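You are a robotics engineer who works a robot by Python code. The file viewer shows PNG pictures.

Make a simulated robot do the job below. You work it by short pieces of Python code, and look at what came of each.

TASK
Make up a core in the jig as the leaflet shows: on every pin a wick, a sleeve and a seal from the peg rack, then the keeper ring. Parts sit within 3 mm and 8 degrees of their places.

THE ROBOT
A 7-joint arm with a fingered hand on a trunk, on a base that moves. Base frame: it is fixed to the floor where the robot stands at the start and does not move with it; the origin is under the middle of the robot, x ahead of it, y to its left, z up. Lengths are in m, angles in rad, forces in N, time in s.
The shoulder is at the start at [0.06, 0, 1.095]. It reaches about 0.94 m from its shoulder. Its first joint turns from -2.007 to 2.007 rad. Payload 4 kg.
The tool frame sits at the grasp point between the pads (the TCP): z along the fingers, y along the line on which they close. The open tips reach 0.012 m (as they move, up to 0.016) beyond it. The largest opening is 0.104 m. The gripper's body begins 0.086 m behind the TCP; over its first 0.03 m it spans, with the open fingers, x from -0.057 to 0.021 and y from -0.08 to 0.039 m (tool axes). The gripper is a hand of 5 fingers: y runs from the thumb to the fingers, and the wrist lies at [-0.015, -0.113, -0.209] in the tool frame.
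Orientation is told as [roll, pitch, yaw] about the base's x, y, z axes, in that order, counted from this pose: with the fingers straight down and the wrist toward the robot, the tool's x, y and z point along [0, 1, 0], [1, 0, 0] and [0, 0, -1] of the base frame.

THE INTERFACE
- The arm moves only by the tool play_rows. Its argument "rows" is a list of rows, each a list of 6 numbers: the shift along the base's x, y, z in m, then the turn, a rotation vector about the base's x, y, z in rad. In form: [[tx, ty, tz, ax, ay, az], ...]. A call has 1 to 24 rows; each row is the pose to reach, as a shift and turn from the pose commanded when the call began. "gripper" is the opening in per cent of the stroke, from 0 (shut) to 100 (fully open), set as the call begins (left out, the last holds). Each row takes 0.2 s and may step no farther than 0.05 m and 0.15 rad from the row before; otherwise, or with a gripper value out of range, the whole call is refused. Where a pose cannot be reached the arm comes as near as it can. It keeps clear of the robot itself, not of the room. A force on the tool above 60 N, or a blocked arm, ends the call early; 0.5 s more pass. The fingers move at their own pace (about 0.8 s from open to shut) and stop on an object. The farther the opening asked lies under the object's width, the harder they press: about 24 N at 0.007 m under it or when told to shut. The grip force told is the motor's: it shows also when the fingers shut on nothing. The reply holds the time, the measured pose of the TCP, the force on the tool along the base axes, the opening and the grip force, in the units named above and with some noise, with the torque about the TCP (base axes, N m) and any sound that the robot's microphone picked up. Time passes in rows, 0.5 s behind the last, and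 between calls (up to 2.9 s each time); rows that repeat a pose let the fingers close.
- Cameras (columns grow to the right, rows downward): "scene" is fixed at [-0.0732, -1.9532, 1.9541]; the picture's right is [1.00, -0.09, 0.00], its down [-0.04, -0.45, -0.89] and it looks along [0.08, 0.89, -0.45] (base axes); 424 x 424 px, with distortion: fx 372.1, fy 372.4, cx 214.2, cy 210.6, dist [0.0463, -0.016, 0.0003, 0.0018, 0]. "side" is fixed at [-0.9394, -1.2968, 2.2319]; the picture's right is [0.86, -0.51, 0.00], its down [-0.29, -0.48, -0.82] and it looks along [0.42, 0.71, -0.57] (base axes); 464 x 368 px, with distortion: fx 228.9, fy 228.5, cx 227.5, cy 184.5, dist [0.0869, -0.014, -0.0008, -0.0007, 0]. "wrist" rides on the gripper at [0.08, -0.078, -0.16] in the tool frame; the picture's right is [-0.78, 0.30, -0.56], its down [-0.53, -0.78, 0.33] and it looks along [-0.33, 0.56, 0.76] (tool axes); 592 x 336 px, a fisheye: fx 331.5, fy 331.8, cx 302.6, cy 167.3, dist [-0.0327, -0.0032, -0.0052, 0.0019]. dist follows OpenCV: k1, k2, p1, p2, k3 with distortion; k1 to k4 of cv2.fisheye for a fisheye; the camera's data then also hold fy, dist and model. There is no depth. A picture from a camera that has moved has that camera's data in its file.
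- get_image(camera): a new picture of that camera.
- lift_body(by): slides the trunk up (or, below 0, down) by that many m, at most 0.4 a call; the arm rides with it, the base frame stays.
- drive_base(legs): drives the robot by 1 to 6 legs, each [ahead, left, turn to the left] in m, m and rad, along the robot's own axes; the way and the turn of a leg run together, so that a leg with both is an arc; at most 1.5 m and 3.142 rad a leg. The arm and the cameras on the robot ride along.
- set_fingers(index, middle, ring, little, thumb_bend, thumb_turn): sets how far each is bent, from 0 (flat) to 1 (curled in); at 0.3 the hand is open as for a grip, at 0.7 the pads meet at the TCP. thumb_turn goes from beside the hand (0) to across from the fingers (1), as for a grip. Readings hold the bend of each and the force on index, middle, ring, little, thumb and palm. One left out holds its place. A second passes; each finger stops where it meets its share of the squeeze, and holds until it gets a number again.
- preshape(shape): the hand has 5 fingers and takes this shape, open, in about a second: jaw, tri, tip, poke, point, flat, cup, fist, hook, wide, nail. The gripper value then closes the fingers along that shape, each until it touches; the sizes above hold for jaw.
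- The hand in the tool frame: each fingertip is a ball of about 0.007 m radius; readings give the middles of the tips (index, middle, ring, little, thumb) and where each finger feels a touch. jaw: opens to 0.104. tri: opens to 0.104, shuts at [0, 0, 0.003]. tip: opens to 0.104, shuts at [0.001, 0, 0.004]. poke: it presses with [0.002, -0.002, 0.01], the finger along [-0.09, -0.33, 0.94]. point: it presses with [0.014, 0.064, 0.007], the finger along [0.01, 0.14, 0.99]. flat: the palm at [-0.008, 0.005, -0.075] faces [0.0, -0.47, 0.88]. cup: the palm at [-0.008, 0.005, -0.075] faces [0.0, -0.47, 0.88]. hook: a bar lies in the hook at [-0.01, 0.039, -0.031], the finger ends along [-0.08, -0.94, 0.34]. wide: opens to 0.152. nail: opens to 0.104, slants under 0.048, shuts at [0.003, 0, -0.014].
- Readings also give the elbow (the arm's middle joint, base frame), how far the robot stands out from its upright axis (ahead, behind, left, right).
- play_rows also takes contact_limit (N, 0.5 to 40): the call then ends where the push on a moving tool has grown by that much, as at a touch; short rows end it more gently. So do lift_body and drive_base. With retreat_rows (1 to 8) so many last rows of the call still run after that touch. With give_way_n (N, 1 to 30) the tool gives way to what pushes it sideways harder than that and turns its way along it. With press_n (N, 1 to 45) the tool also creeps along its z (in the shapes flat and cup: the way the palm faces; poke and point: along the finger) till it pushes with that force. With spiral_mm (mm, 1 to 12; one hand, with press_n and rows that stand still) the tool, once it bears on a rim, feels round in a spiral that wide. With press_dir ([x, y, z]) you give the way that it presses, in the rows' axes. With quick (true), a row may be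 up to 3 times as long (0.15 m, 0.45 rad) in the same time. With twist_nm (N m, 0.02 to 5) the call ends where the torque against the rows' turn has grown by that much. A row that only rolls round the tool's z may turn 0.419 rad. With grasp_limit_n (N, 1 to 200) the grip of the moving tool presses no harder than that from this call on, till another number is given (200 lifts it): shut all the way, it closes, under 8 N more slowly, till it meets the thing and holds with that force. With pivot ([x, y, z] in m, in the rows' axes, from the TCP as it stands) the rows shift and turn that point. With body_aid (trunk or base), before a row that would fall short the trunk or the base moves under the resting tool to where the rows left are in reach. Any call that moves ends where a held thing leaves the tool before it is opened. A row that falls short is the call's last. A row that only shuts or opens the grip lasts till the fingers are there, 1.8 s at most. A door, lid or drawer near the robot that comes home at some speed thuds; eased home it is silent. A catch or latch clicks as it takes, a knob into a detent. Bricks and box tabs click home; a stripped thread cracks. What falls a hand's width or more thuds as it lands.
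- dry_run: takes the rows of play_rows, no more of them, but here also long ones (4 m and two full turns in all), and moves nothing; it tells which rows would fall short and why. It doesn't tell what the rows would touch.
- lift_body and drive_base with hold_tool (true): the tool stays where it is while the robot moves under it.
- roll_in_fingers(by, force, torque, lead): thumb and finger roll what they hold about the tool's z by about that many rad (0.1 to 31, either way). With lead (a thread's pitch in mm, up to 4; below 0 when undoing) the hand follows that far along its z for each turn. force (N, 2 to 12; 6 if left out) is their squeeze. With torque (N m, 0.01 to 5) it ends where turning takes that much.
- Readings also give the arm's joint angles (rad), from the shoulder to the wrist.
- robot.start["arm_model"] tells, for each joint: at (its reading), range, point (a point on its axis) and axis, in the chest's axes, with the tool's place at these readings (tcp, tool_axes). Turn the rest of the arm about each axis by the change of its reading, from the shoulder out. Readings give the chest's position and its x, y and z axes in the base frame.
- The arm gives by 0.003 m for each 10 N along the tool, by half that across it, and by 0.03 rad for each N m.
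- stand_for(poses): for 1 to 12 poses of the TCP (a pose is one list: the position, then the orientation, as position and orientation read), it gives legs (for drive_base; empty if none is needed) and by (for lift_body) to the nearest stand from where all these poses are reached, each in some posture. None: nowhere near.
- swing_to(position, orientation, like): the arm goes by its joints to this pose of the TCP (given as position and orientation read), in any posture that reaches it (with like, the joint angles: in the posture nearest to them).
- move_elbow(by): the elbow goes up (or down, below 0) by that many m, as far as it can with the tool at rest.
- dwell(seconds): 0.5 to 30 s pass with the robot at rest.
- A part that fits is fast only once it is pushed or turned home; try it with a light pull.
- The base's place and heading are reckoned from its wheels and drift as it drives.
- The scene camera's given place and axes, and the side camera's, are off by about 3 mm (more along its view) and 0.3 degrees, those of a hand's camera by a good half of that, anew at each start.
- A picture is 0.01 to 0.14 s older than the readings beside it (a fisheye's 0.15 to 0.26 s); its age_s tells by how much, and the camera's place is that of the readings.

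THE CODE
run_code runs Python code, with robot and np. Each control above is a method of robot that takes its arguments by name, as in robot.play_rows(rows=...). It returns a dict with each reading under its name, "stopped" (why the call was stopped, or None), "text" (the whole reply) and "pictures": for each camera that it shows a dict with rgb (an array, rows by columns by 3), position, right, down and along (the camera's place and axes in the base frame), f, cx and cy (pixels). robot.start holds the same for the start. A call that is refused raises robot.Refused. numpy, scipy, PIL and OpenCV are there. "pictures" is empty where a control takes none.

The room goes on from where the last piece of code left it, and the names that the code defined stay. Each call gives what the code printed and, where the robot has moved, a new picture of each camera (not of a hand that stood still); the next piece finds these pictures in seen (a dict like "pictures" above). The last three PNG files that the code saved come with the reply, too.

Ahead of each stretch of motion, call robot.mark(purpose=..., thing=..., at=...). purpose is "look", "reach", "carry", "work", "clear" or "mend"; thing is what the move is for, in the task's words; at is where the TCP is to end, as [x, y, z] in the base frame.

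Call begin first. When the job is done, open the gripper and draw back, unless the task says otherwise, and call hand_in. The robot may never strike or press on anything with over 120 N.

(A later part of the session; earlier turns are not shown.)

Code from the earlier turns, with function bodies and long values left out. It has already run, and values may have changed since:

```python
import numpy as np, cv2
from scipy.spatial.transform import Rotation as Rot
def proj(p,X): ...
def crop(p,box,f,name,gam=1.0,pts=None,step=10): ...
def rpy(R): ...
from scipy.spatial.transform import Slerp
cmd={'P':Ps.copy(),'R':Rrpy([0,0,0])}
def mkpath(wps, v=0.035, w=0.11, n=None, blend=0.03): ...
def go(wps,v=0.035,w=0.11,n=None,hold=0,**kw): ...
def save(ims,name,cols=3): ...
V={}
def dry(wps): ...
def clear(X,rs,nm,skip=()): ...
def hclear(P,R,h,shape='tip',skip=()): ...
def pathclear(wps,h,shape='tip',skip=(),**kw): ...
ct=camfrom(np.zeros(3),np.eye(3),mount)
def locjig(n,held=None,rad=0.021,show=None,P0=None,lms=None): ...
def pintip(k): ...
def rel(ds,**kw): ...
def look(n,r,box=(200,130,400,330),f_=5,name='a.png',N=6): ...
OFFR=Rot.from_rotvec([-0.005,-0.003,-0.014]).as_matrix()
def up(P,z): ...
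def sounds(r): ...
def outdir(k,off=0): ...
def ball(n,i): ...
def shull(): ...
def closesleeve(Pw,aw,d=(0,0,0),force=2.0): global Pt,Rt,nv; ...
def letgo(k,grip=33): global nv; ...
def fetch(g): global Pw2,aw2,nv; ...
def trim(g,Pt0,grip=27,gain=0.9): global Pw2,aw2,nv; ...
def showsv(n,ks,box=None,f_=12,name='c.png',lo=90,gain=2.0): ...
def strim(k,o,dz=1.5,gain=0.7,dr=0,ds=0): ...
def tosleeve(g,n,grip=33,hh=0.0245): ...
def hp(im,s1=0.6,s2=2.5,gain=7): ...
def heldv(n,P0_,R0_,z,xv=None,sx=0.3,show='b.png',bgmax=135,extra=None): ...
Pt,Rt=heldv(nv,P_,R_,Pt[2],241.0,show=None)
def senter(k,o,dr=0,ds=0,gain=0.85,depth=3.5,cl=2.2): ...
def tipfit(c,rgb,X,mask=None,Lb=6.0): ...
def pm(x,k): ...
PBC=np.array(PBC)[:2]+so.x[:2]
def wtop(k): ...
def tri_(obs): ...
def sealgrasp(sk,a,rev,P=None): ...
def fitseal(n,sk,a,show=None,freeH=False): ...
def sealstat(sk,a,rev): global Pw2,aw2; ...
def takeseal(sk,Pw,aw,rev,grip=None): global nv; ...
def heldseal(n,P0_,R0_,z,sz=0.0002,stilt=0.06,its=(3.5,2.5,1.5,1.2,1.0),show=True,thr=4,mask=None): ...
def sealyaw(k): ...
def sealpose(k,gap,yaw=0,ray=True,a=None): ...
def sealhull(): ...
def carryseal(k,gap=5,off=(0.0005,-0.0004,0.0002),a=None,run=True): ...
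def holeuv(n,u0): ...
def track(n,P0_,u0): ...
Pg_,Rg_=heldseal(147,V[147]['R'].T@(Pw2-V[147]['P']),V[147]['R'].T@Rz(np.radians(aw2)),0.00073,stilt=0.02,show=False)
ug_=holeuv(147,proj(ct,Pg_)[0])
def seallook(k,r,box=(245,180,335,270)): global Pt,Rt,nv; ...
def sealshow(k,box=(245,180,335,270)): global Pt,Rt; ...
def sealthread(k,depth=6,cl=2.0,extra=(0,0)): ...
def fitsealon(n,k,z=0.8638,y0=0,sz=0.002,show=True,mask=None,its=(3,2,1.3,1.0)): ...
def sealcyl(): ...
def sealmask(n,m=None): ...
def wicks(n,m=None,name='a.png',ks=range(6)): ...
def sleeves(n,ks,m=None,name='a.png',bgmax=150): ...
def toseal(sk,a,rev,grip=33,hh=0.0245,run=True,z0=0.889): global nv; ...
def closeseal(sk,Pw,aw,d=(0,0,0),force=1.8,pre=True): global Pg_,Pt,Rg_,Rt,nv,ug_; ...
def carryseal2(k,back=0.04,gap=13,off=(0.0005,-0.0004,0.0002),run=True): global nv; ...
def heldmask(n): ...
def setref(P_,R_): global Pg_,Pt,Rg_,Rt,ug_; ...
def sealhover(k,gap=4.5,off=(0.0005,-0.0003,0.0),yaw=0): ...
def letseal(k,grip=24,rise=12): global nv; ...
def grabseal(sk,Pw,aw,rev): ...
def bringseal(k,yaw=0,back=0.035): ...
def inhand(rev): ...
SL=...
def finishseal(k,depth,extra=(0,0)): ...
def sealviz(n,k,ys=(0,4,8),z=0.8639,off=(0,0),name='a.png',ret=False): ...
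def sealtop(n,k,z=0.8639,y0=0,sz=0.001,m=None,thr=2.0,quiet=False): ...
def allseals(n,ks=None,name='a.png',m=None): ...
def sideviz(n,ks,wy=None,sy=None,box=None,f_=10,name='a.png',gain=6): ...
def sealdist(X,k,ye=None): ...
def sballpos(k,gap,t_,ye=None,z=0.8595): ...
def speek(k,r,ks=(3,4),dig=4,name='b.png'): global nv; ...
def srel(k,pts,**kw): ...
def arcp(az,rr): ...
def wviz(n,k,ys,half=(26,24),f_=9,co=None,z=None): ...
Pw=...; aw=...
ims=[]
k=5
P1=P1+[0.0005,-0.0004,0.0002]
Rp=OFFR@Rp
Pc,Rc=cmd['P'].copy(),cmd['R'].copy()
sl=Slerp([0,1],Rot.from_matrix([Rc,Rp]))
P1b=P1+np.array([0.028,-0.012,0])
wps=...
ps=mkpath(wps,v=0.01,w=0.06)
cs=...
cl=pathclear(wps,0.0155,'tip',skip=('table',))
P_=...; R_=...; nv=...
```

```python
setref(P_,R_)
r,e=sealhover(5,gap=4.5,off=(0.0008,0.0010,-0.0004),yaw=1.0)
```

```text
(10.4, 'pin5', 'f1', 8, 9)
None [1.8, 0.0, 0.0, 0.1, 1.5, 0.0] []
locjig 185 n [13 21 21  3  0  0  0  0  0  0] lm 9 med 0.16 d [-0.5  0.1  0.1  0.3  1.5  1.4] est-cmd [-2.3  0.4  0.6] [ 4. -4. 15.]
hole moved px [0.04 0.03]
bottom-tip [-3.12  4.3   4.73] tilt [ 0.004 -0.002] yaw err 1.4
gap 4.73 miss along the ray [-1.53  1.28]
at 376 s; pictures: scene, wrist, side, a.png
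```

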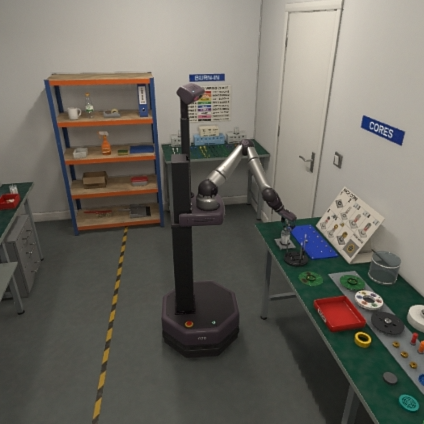

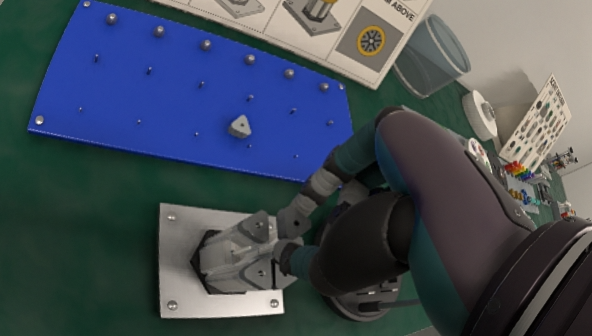

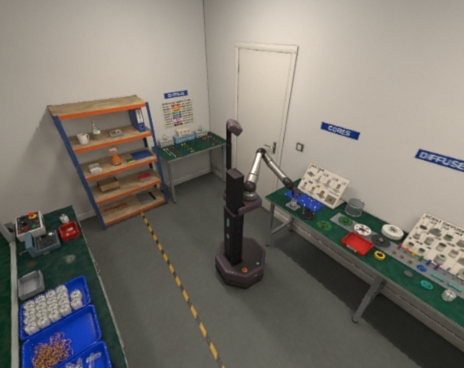

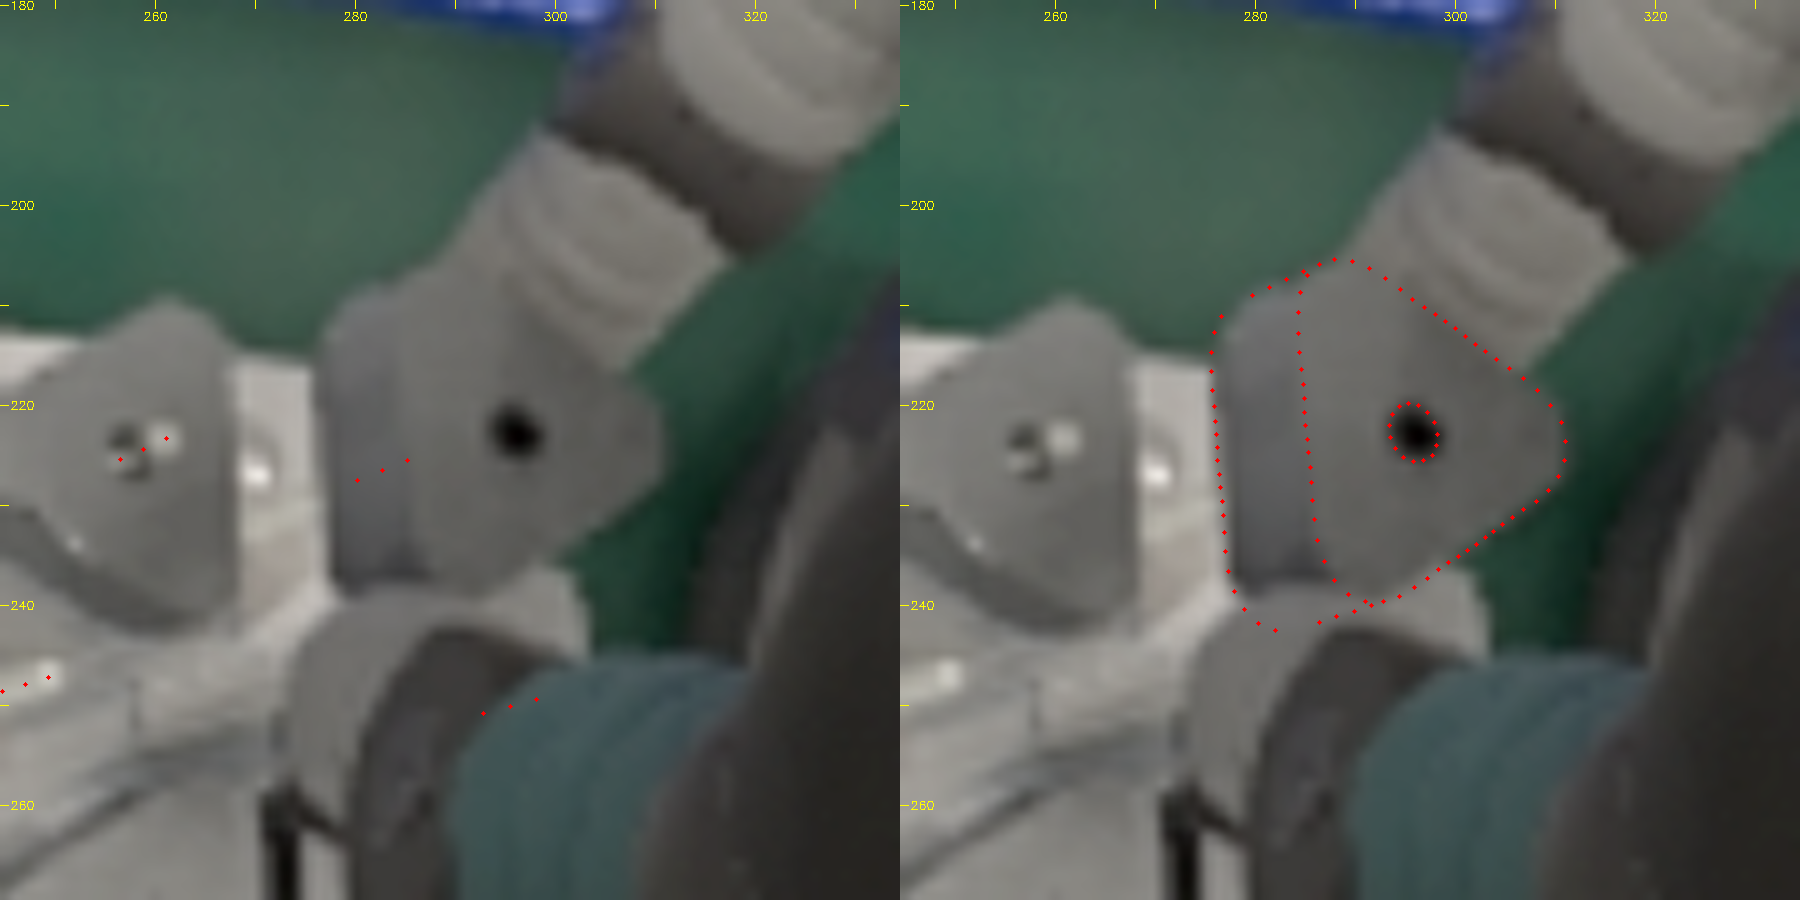

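```python
r,e=sealthread(5,depth=4.0)
```

```text
gap 4.73 miss along the ray [-1.53  1.28]
stopped in row 8: the force on the tool changed by as much as was asked; the commanded pose now lies on the row's line, as far along as the tool got [-0.7, 0.5, 1.7] [-1.07, 0.88, 1.65] [1.4, 0.0, 0.0, 0.1, 2.7, 0.0] []
locjig 186 n [13 21 21  3  0  0  0  0  0  0] lm 9 med 0.14 d [-1.4  0.  -0.1 -0.6  0.6  0.5] est-cmd [-1.1  0.3 -0.8] [ 4. -4. 16.]
hole moved px [-0.35  0.  ]
bottom-tip [ 0.62  0.46 -4.32] tilt [ 0.003 -0.002] yaw err 1.5
gap -4.32 miss along the ray [-0.83  3.22]
at 378 s; pictures: scene, wrist, side, a.png
```

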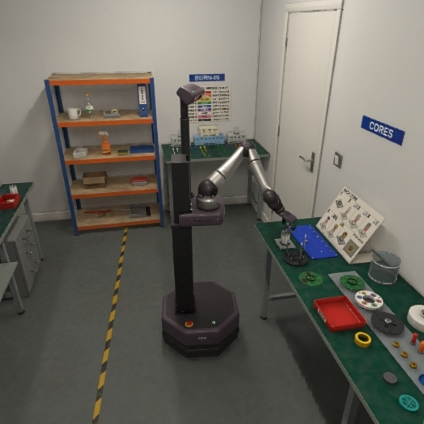

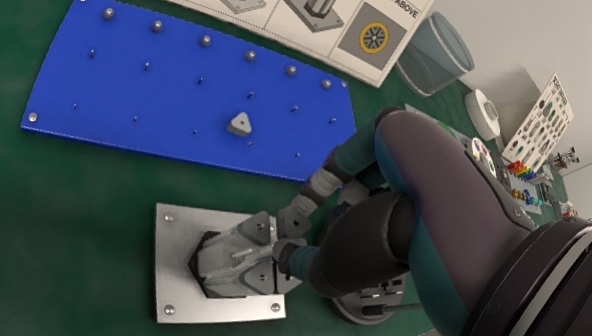

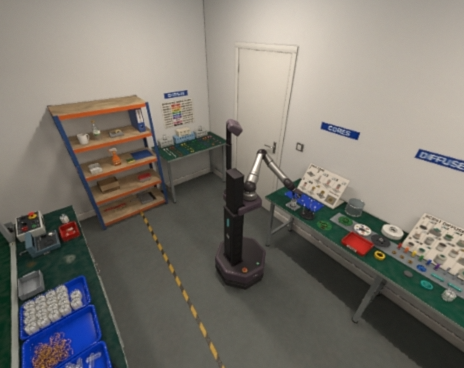

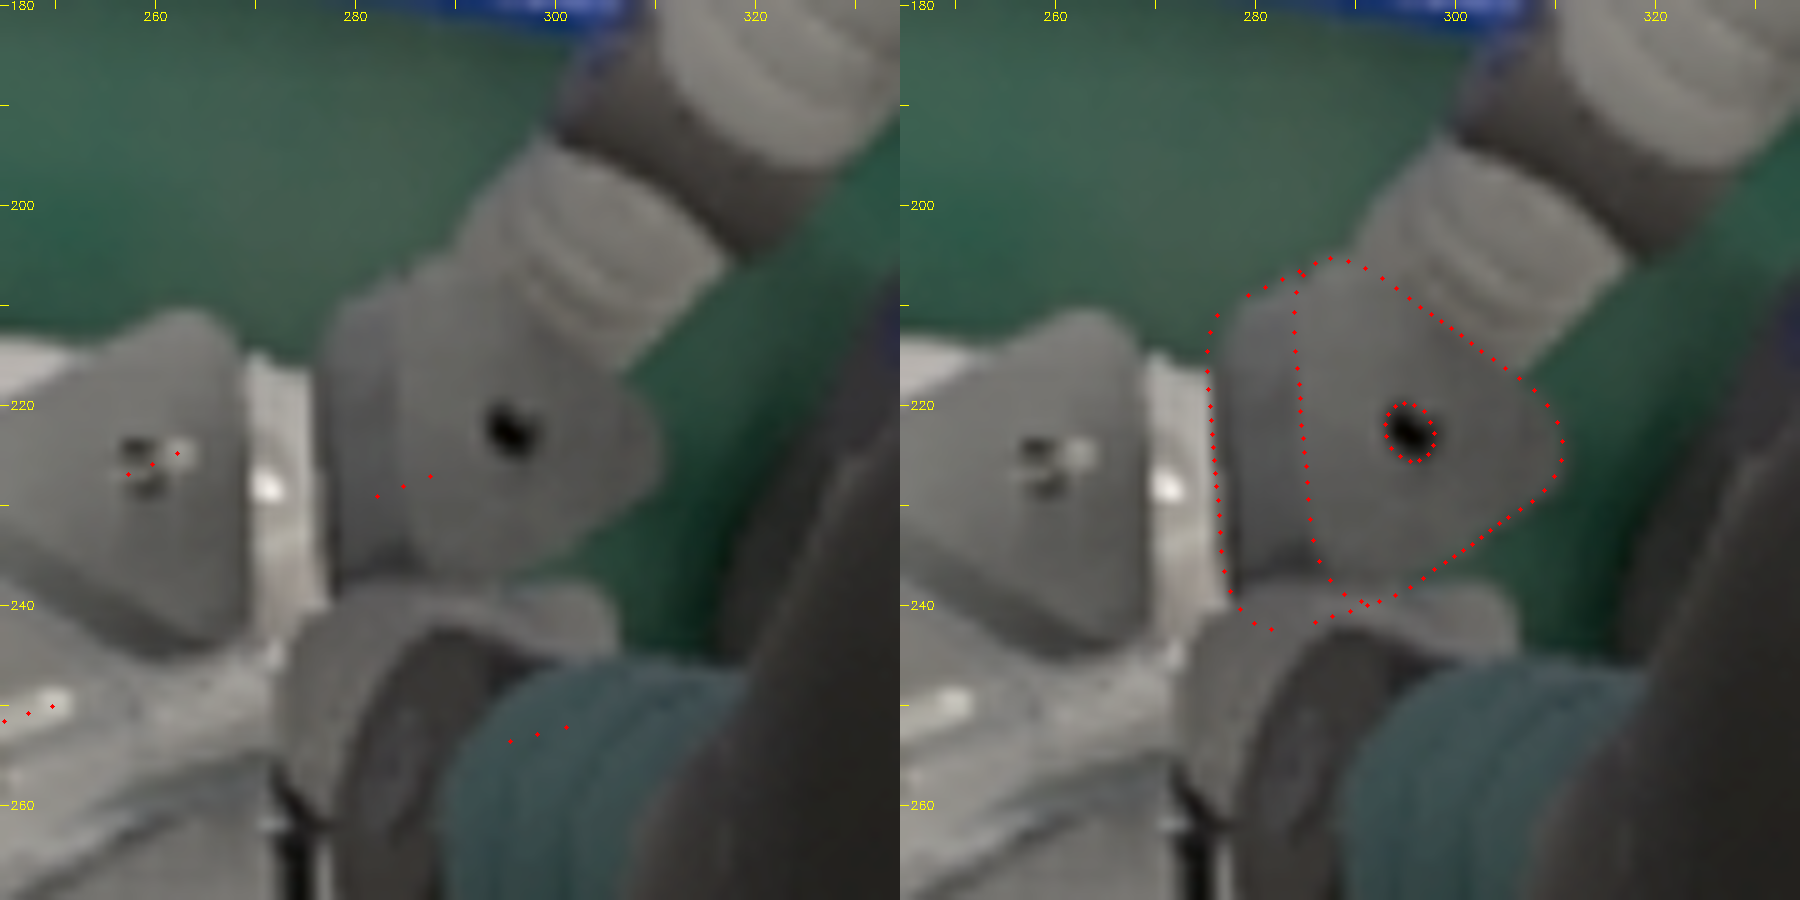

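```python
print(V[185]['r']['text'][:900]); print(V[186]['r']['text'][:1100])
for i in (0,4):
    X=ball(186,i); print(i,np.round((X-np.r_[PBC[:2],0])*1e3,1))
print([ (k,np.round((pintip(k)-0.0113*outdir(k)-np.r_[PBC[:2],0])[:2]*1e3,1)) for k in range(6)])
```

```text
time_s: 376.1
position: [0.5123, -0.1386, 0.8865]
orientation: [-0.03, -0.046, -0.325]
ft_force: [0.6, -0.2, 0.2]
mean force: [-0.15, 0.21, 0.14]
torque: [0.03, 0.0, 0.02]
opening: 0.0136
finger_force: 1.7
shape: tip
bend: [0.63, 0.95, 0.97, 0.98, 0.64, 1.0]
finger forces: [1.8, 0.0, 0.0, 0.1, 1.5, 0.0]
fingertips: [[-0.0005, 0.0147, 0.0037], [-0.0089, -0.0033, -0.0501], [-0.0247, -0.007, -0.058], [-0.0359, -0.0078, -0.064], [-0.0001, -0.0158, 0.0038]]
touch: [[0.0016, 0.008, 0.0037], -, -, -, [0.0025, -0.0104, 0.0029]]
joint angles: [-0.62, 1.0, -1.189, 2.098, -1.086, -0.716, 1.613]
elbow: [0.3002, 0.1731, 1.2807]
joints allow a turn about the tool's z of: [0.349, -5.934]
trunk travel left (down, up): [-0.671, 0.319]
robot x, y, heading: [0.0017, -0.0054, -0.003]
stands out: [0.553, 0.276, 0.276, 0.276]
chest position: [0.0022, 0.0018, 1.0908]
chest axes: [[1.0, 0.0, -0.0015], [0.0, 1.0
time_s: 378.2
position: [0.5169, -0.1423, 0.8777]
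orientation: [-0.03, -0.044, -0.323]
ft_force: [-0.7, 0.5, 1.7]
mean force: [-1.07, 0.88, 1.65]
torque: [0.02, 0.05, 0.01]
opening: 0.0144
finger_force: 1.4
shape: tip
bend: [0.64, 0.95, 0.97, 0.98, 0.63, 1.0]
finger forces: [1.4, 0.0, 0.0, 0.1, 2.7, 0.0]
fingertips: [[0.0005, 0.0125, 0.0041], [-0.0089, -0.0033, -0.0501], [-0.0247, -0.007, -0.058], [-0.0359, -0.0078, -0.064], [0.001, -0.0163, 0.0028]]
touch: [[0.0007, 0.0075, 0.0036], -, -, -, [0.0022, -0.0103, 0.0041]]
joint angles: [-0.599, 1.035, -1.178, 2.08, -1.061, -0.733, 1.607]
elbow: [0.3081, 0.1729, 1.2674]
joints allow a turn about the tool's z of: [0.349, -5.934]
trunk travel left (down, up): [-0.671, 0.319]
robot x, y, heading: [0.0017, -0.0054, -0.003]
stands out: [0.557, 0.276, 0.276, 0.276]
chest position: [0.0004, 0.0015, 1.0911]
chest axes: [[1.0, 0.0, -0.0013], [0.0, 1.0, -0.0009], [0.0013, 0.0009, 1.0]]
stopped in row 8: the force on the tool changed by as much as was asked; the commanded pose now lies on the row's line, as far along as the tool got
0 [ 27.4 -11.8 873.4]
4 [  0.2  -2.1 873.4]
[(0, array([5.1, 3.8])), (1, array([-0.7,  6.3])), (2, array([-5.8,  2.5])), (3, array([-5.1, -3.8])), (4, array([ 0.7, -6.3])), (5, array([ 5.8, -2.5]))]
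at 378 s; pictures: none, as the robot has not moved
```

```python
off186=V[186]['P']-V[186]['cmd'][0]
r=rel([(-0.5,0.1,0.7)]*3,quiet=True); print(r['finger forces'],r['mean force'],r['touch'] if 'touch' in r else '')
e=seallook(5,r)
```

```text
[1.6, 0.0, 0.0, 0.0, 1.7, 0.0] [-0.28, 0.48, 0.1] [[0.0006, 0.008, 0.0035], None, None, None, [0.0029, -0.0109, 0.0031]]
locjig 187 n [13 21 21  3  0  0  0  0  0  0] lm 9 med 0.13 d [-1.4  0.  -0.1 -1.2  1.6  0.6] est-cmd [-0.7  0.2 -0.9] [ 3. -3. 16.]
hole moved px [-0.64  0.05]
bottom-tip [ 0.42  0.68 -3.82] tilt [ 0.004 -0.002] yaw err 1.5
gap -3.82 miss along the ray [-0.86  3.12]
at 379 s; pictures: scene, wrist, side, a.png
```

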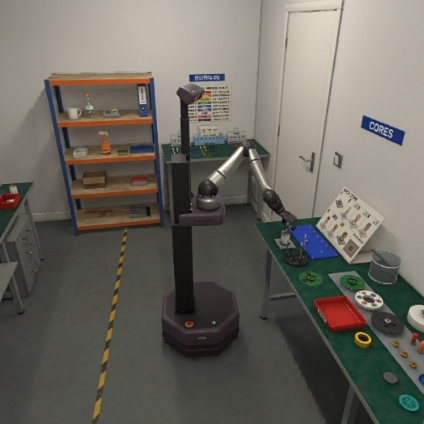

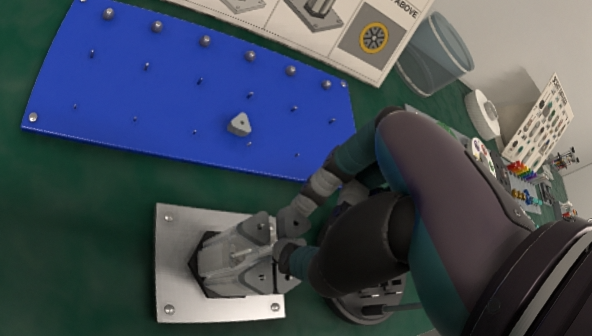

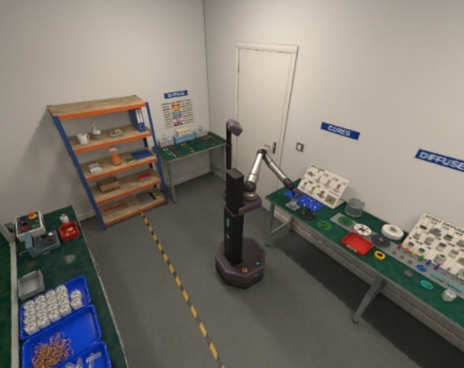

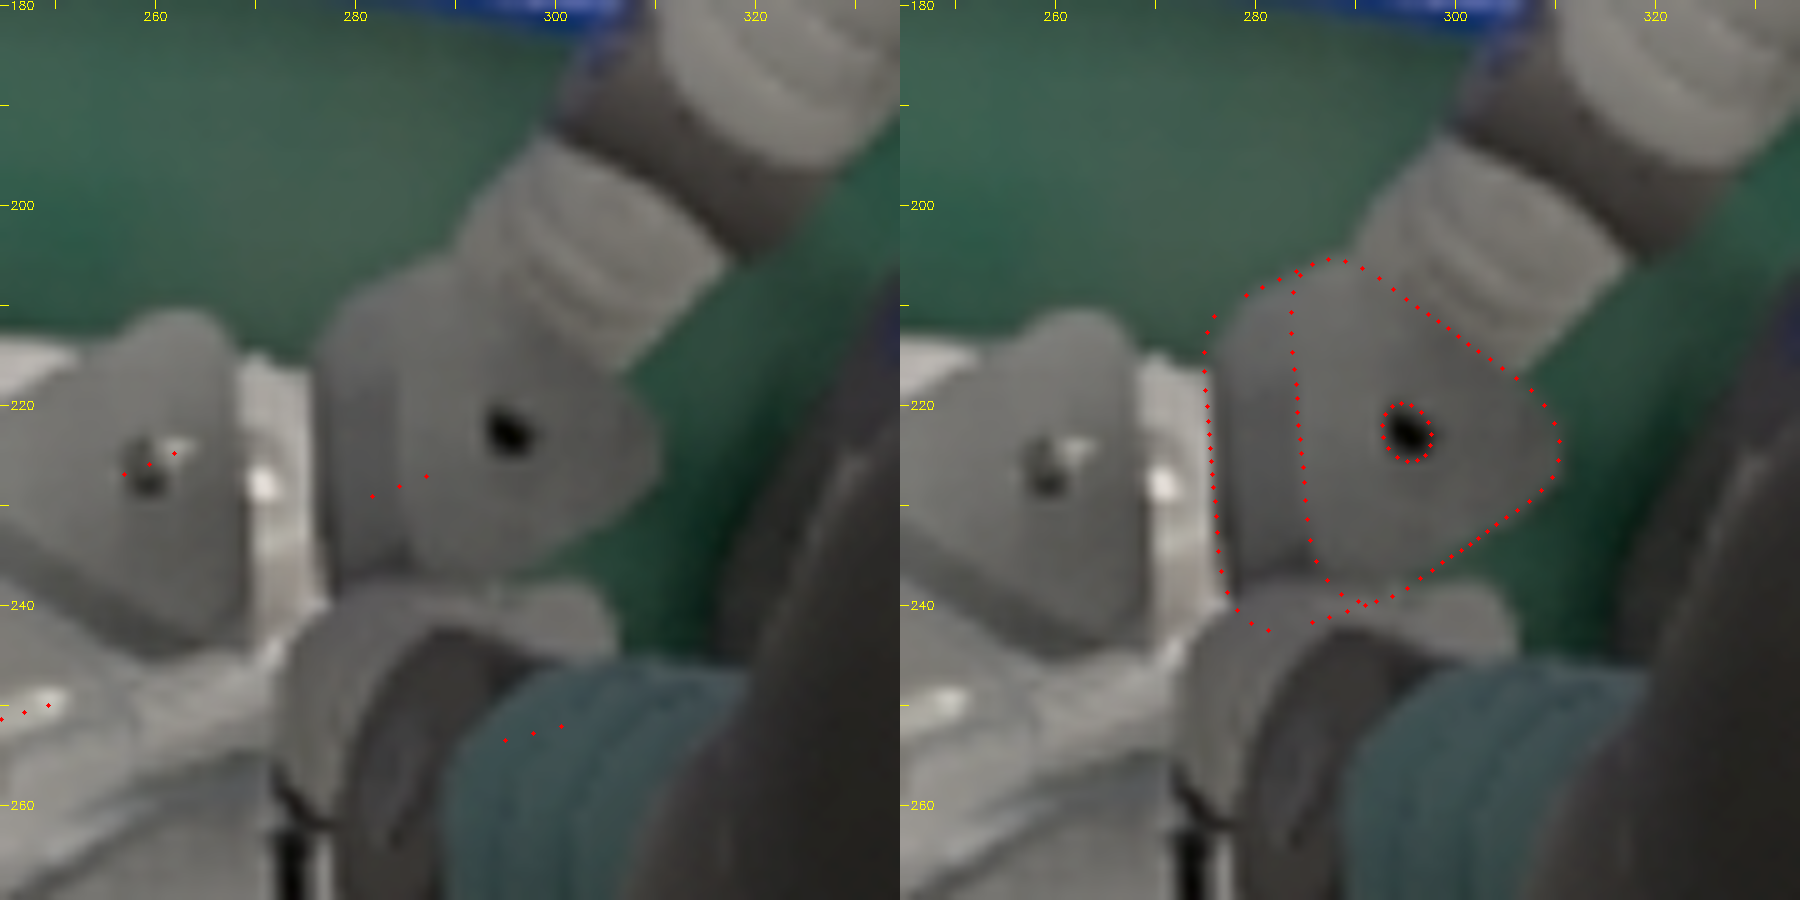

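```python
robot.mark(purpose='clear',thing='seal',at=[float(x) for x in cmd['P']+[0.006,0.002,0.016]])
r=rel([(0,0,0.6),(0,0,1.2),(0,0,2),(0,0,6),(1,0.5,12),(6,2,16),(6,2,16),(6,2,16)],gripper=21,quiet=True); print(r['stopped'],r['opening'],r['finger forces'],sounds(r))
nv+=1; look(nv,r,box=(200,185,340,305),f_=8,N=10,name='b.png'); locjig(nv,rad=0.029); o=allseals(nv,[0,2,5])
```

```text
None 0.0253 [0.0, 0.0, 0.0, 0.0, 0.0, 0.0] []
locjig 188 n [14 21 21  2  0  0  0  0  0  0] lm 10 med 0.08 d [-1.3 -0.4 -1.5 -0.9  2.3  2.2] est-cmd [-1.7  0.2 -2.1] [ 4. -3. 16.]
seal 0 z 0.8691 rad,tan [0.55 3.  ] yaw 1.1 +- 0.4 inl 69 / 85
seal 2 z 0.8655 rad,tan [ 0.15 -0.61] yaw -0.6 +- 0.4 inl 80 / 88
seal 5 z 0.8642 rad,tan [-0.08 -0.  ] yaw 7.2 +- 0.6 inl 44 / 55
at 381 s; pictures: scene, wrist, side, b.png, a.png
```

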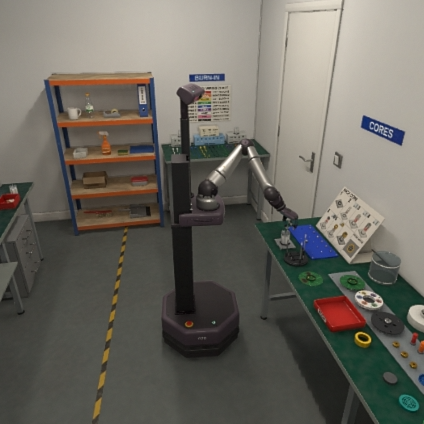

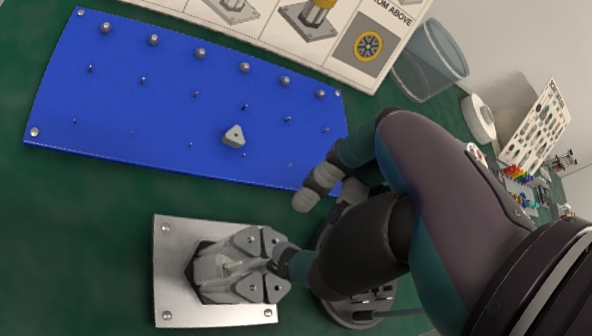

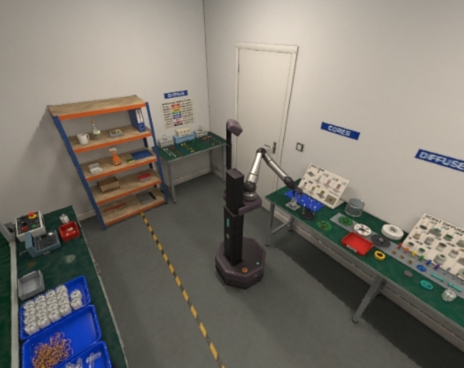

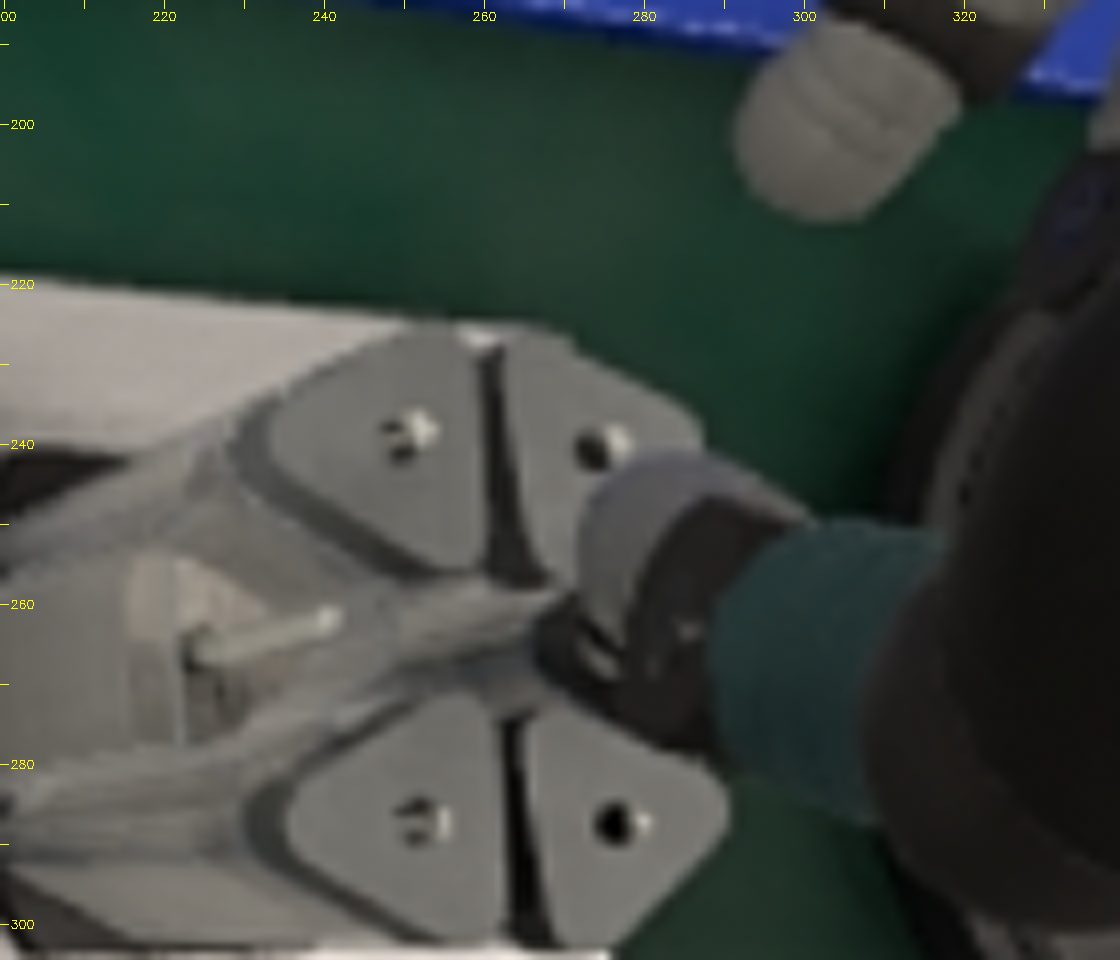

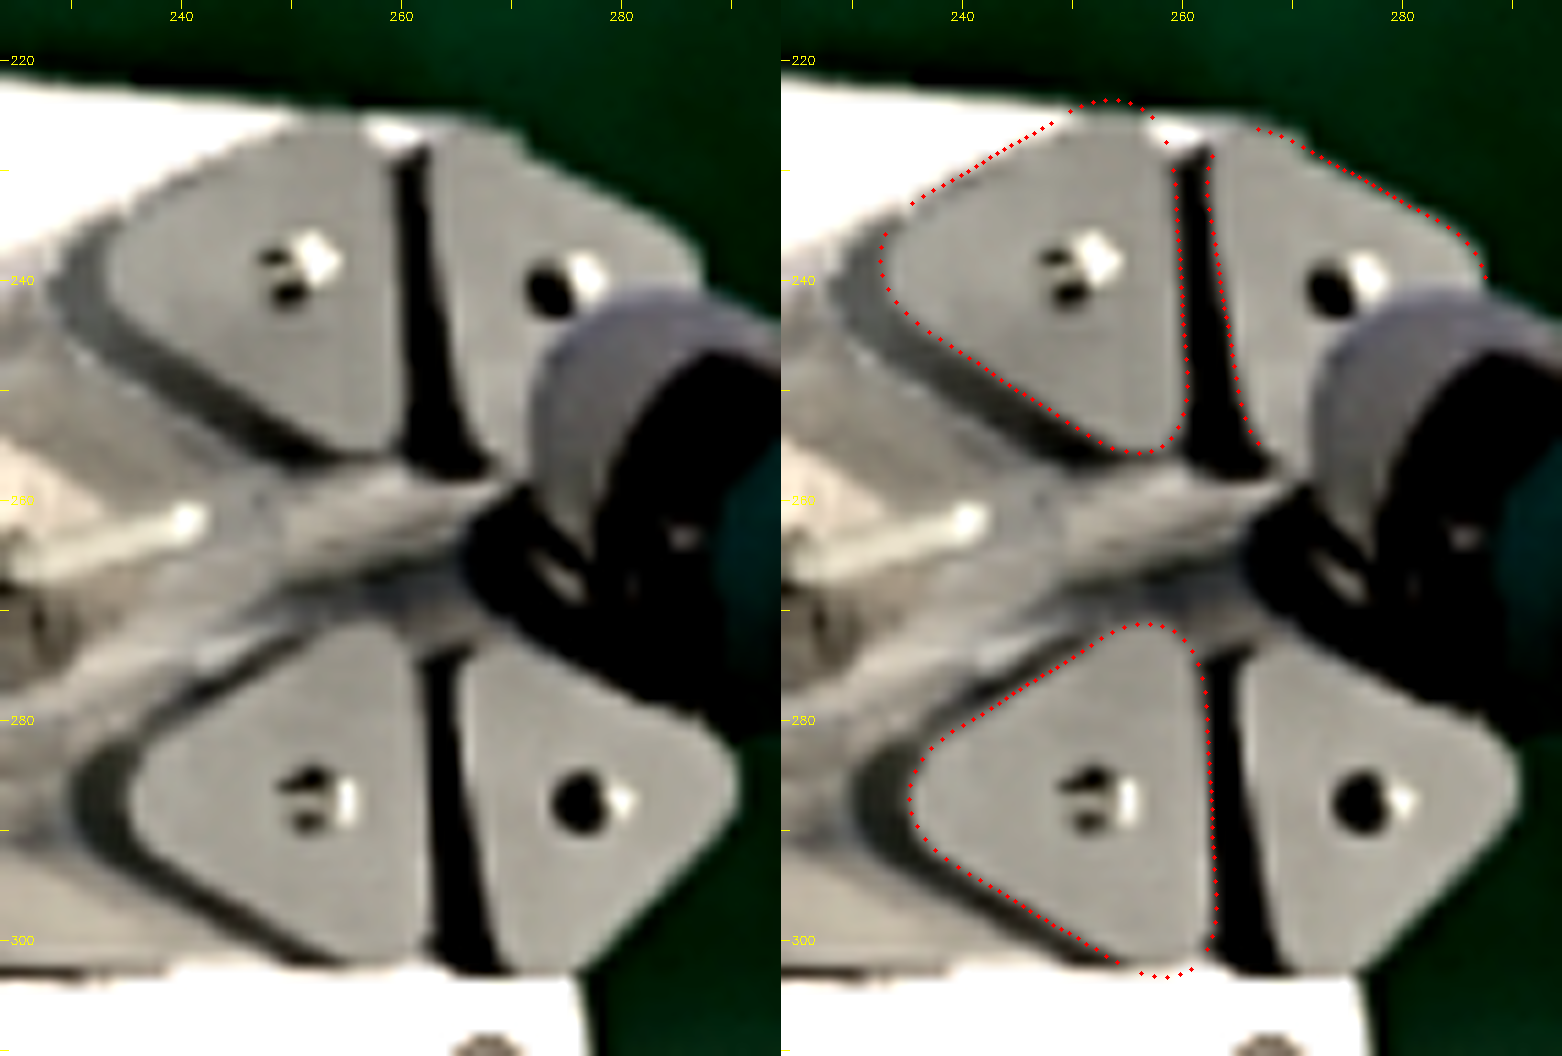

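```python
for y0 in (0,6): sealtop(nv,3,y0=y0); sealtop(nv,5,y0=y0)
SL[5]=(0.864,7.2); SL[3]=(0.864,5); sealcyl()
sleeves(nv,[1],name='a.png'); wicks(nv,name='b.png')
toseal('s3',-5.5,False,grip=30,hh=0.023,run=False)
```

```text
seal 3 z 0.8642 rad,tan [ 0.18 -0.21] yaw 6.7 +- 0.5 inl 58 / 63
seal 5 z 0.8642 rad,tan [-0.08 -0.  ] yaw 7.2 +- 0.6 inl 44 / 55
seal 3 z 0.8643 rad,tan [ 0.17 -0.22] yaw 6.7 +- 0.5 inl 58 / 63
seal 5 z 0.8642 rad,tan [-0.07 -0.01] yaw 7.3 +- 0.6 inl 44 / 55
sleeve n [20  0  0] med 0.17 bias 0.0 sd [ 0.31  0.16  0.3   2.    2.   23.31]
sleeve 1 z 0.8564 rad,tan [-0.25  0.38] yaw -5.6
wick 1 1.7 +- 1.6 n 25 rad,tan [-1.13  0.58]
(9.8, 'u3', 't1', 28, 29) (15.0, 'pin5', 't1', 2, 18) [(9.8, 'u3', 't1'), (12.5, 'table', 'f1'), (26.6, 'jig', 't1')]
at 381 s; pictures: a.png, b.png
```

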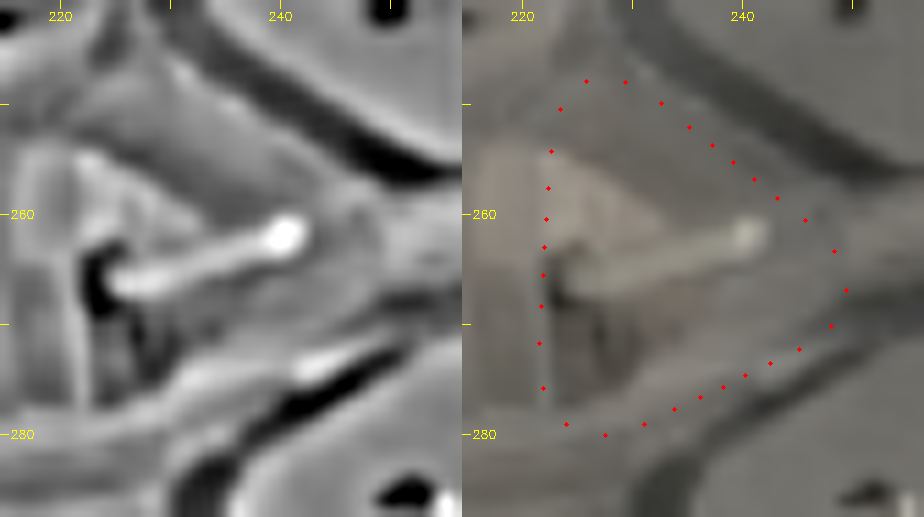

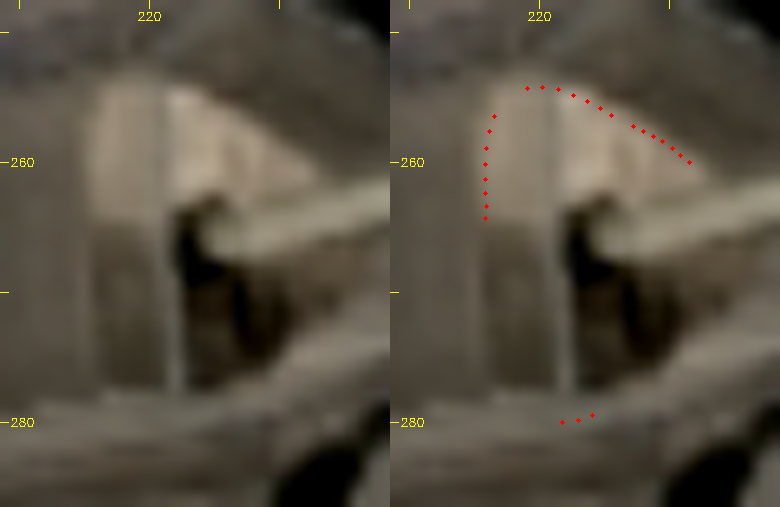

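```python
SL[3]=(0.864,6.7); sealcyl()
r=toseal('s3',-5.5,False,grip=30,hh=0.023)
Pw,aw=fitseal(nv,'s3',-5.5)
```

```text
(9.8, 'u3', 't1', 28, 29) (15.0, 'pin5', 't1', 2, 18) [(9.8, 'u3', 't1'), (12.5, 'table', 'f1'), (26.6, 'jig', 't1')]
every row is in reach
None tip 0.0333 [] [-0.368, 1.227, -0.998, 1.641, -1.133, -0.778, 1.656] [0.3693, 0.1184, 1.2088]
loc 189 [-0.3  0.8 -0.7  2.4  2.8  1.1] {'s3': [0.2, -0.0], 'rBL': [0.1, -0.1], 'g0': [0.0, -0.2], 'g1': [-0.0, 0.2], 'g2': [-0.2, 0.2], 'g3': [-0.1, -0.1]} sd [0.2  0.21 0.38 2.06 2.76 1.54]
bad [] est-cmd [-0.4 -1.2 -1.9] [10. -1. 11.]
n [23 37 18  4 15] med px 0.14 bias [-0.13 -0.42] H 9.5 sd [0.06 0.06 0.1  1.99 1.97 8.42]
s3 d [0.02 0.17 0.  ] ang -4.9 was -5.5
at 384 s; pictures: scene, wrist, side, a.png, b.png
```

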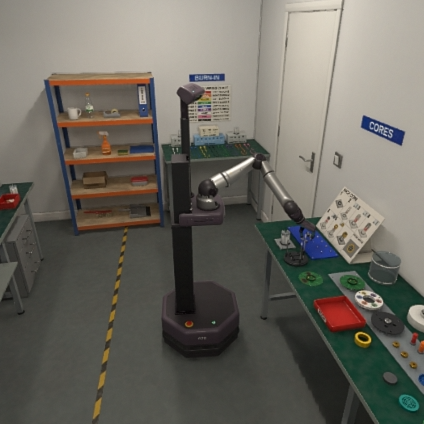

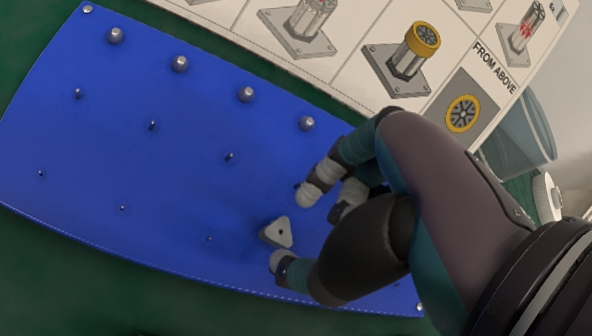

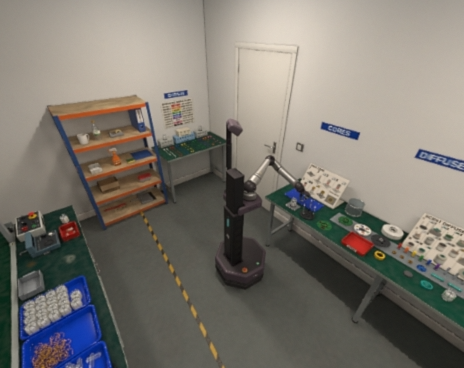

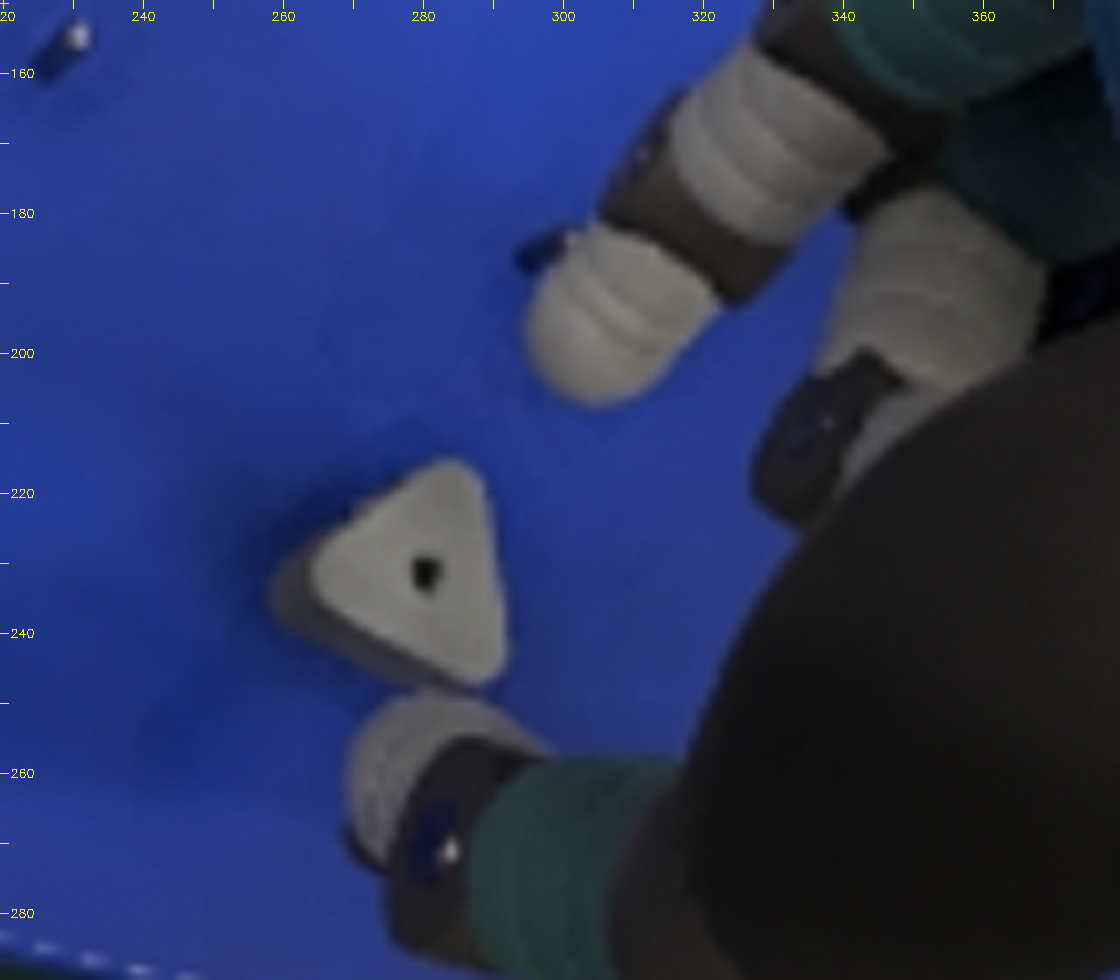

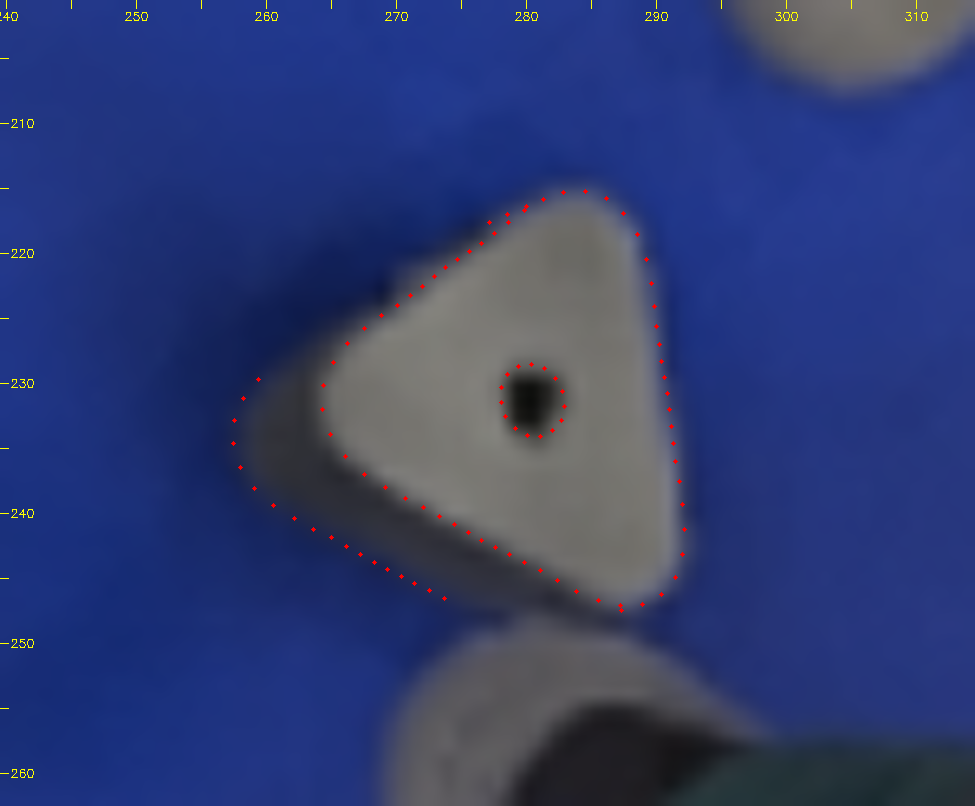

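```python
r=grabseal('s3',Pw,aw,False)
```

```text
None
loc 190 [-0.8  1.6 -0.6  2.   1.8  2.1] {'s3': [0.1, 0.1], 'g0': [0.2, -0.2], 'g1': [-0.2, 0.4], 'g2': [-0.0, -0.2], 'g3': [-0.2, -0.1]} sd [0.21 0.2  0.36 2.32 2.54 1.78]
bad [] est-cmd [-1.2 -0.1 -1.7] [ 7. -4. 14.]
n [23 37 21  5 15] med px 0.12 bias [-0.11 -0.3 ] H 9.5 sd [0.06 0.07 0.1  2.01 1.98 8.29]
s3 d [-0.09  0.19 -0.01] ang -4.4 was -4.9
in tool [-0.17 -0.98  1.21] yaw 0.3 [0.0001, 0.0216, 0.0042] [0.0005, -0.0233, 0.0026] [0.1, 0.1, 0.1, 0.0, 0.0, 0.1]
trim [-0.  0.  0.]
None 0.0172 [1.8, 0.0, 0.1, 0.0, 1.5, 0.0] [-0.0004, 0.014, 0.0029] [-0.0002, -0.0167, 0.0019] [-0.01, 0.08, 0.12] []
loc 191 [-1.   1.4 -1.3  1.4  1.1 -0.1] {'g0': [0.1, -0.2], 'g1': [-0.1, 0.3], 'g2': [0.0, -0.0], 'g3': [-0.1, -0.0]} sd [0.29 0.25 0.4  2.28 3.01 2.11]
bad [] est-cmd [-1.3 -0.4 -2.3] [ 6. -5. 12.]
before [ 0.13 -0.88  0.62] upright tilt [-0.2  0.3]
n [19 20 14  1 15] med px 0.1 bias [-0.1  -0.14] H 9.5 sd [ 0.1   0.12  0.2  14.82 10.23 13.06]
held top [ 0.29 -2.62  0.64] bottom [ 0.21 -2.69 12.94] tilt [0.4 0.3] yaw 4.0
hole-fit [-0.04  0.1 ]
at 387 s; pictures: scene, wrist, side, b.png
```

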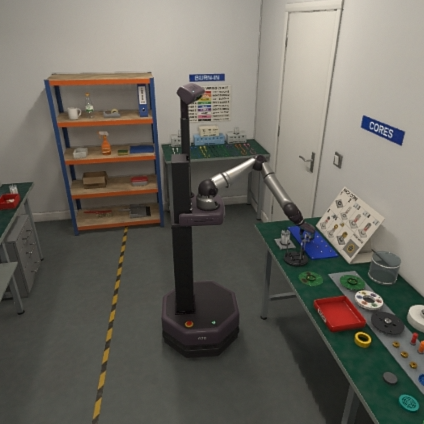

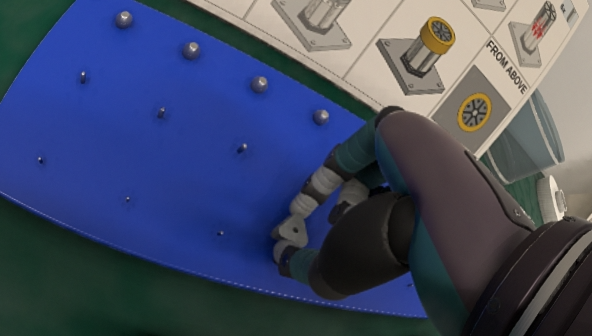

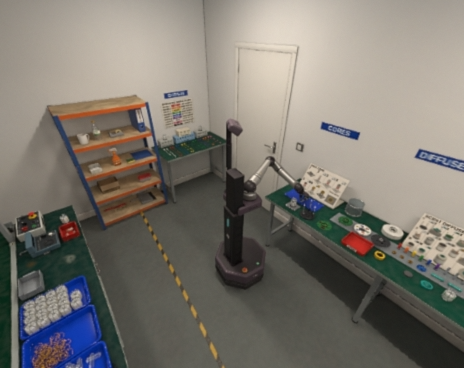

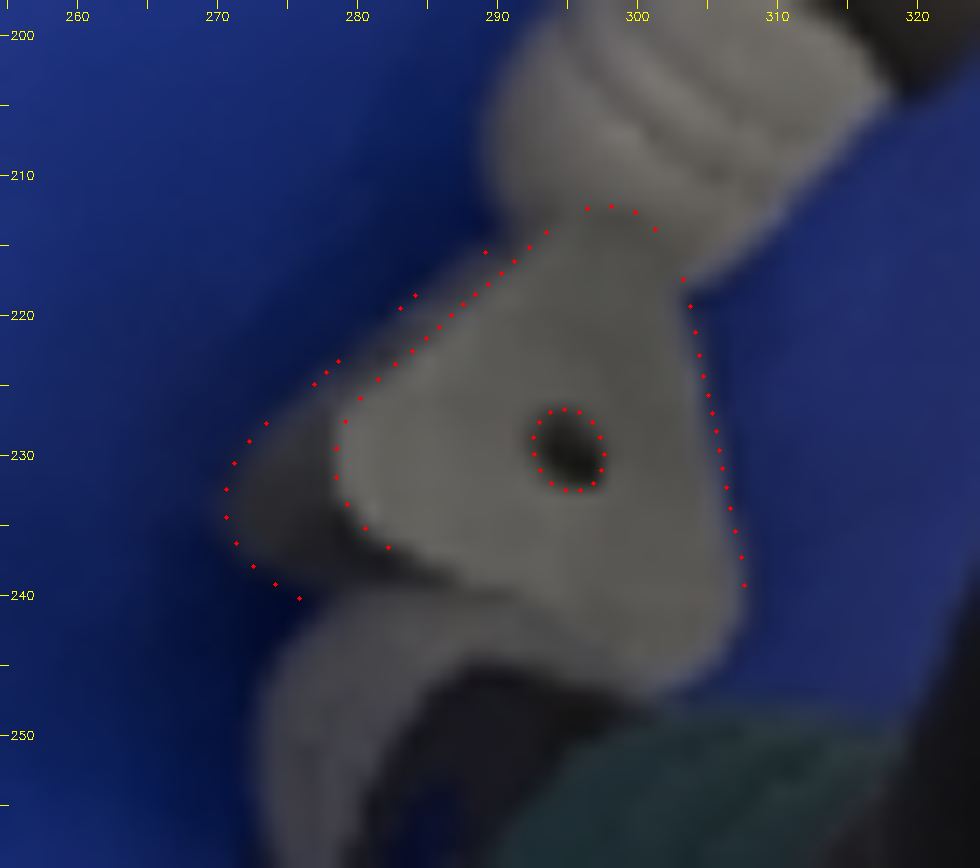

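```python
r=carryseal2(1,back=0.03)
if r is not None:
    print(r['joint angles'],r['elbow'])
    P_,R_=heldseal(nv,Pg_,Rg_,Pg_[2],stilt=0.03,its=(2,1.5,1.2,1.0)); du=holeuv(nv,ug_)-ug_; dR=np.degrees(Rot.from_matrix(R_@Rg_.T).magnitude()); print('hole moved',np.round(du,2),'turned',round(dR,1))
```

```text
(10.2, 'u3', 't1', 0, 41) (13.9, 'pin0', 'seal')
every row is in reach
None 0.0169 [1.4, 0.0, 0.0, 0.0, 1.5, 0.0] []
locjig 192 n [21 21  6 11  0  0  0  0  0  0] lm 6 med 0.11 d [-0.1  1.1  0.1 -1.3  1.9  7.5] est-cmd [ 1.8 -0.3 -0.1] [-5. -5. 25.]
[-0.079, 0.663, -0.124, 1.766, -0.827, 0.843, 2.121] [0.2736, 0.0163, 1.3671]
n [12  3  8  3 15] med px 0.14 bias [-0.1  -0.12] H 9.5 sd [ 0.13  0.13  0.2  21.22 19.32 20.19]
held top [ 0.77 -2.38  0.66] bottom [ 0.94 -2.44 12.96] tilt [-0.8  0.2] yaw 6.9
hole moved [-0.4  -0.75] turned 3.1
at 391 s; pictures: scene, wrist, side, b.png
```

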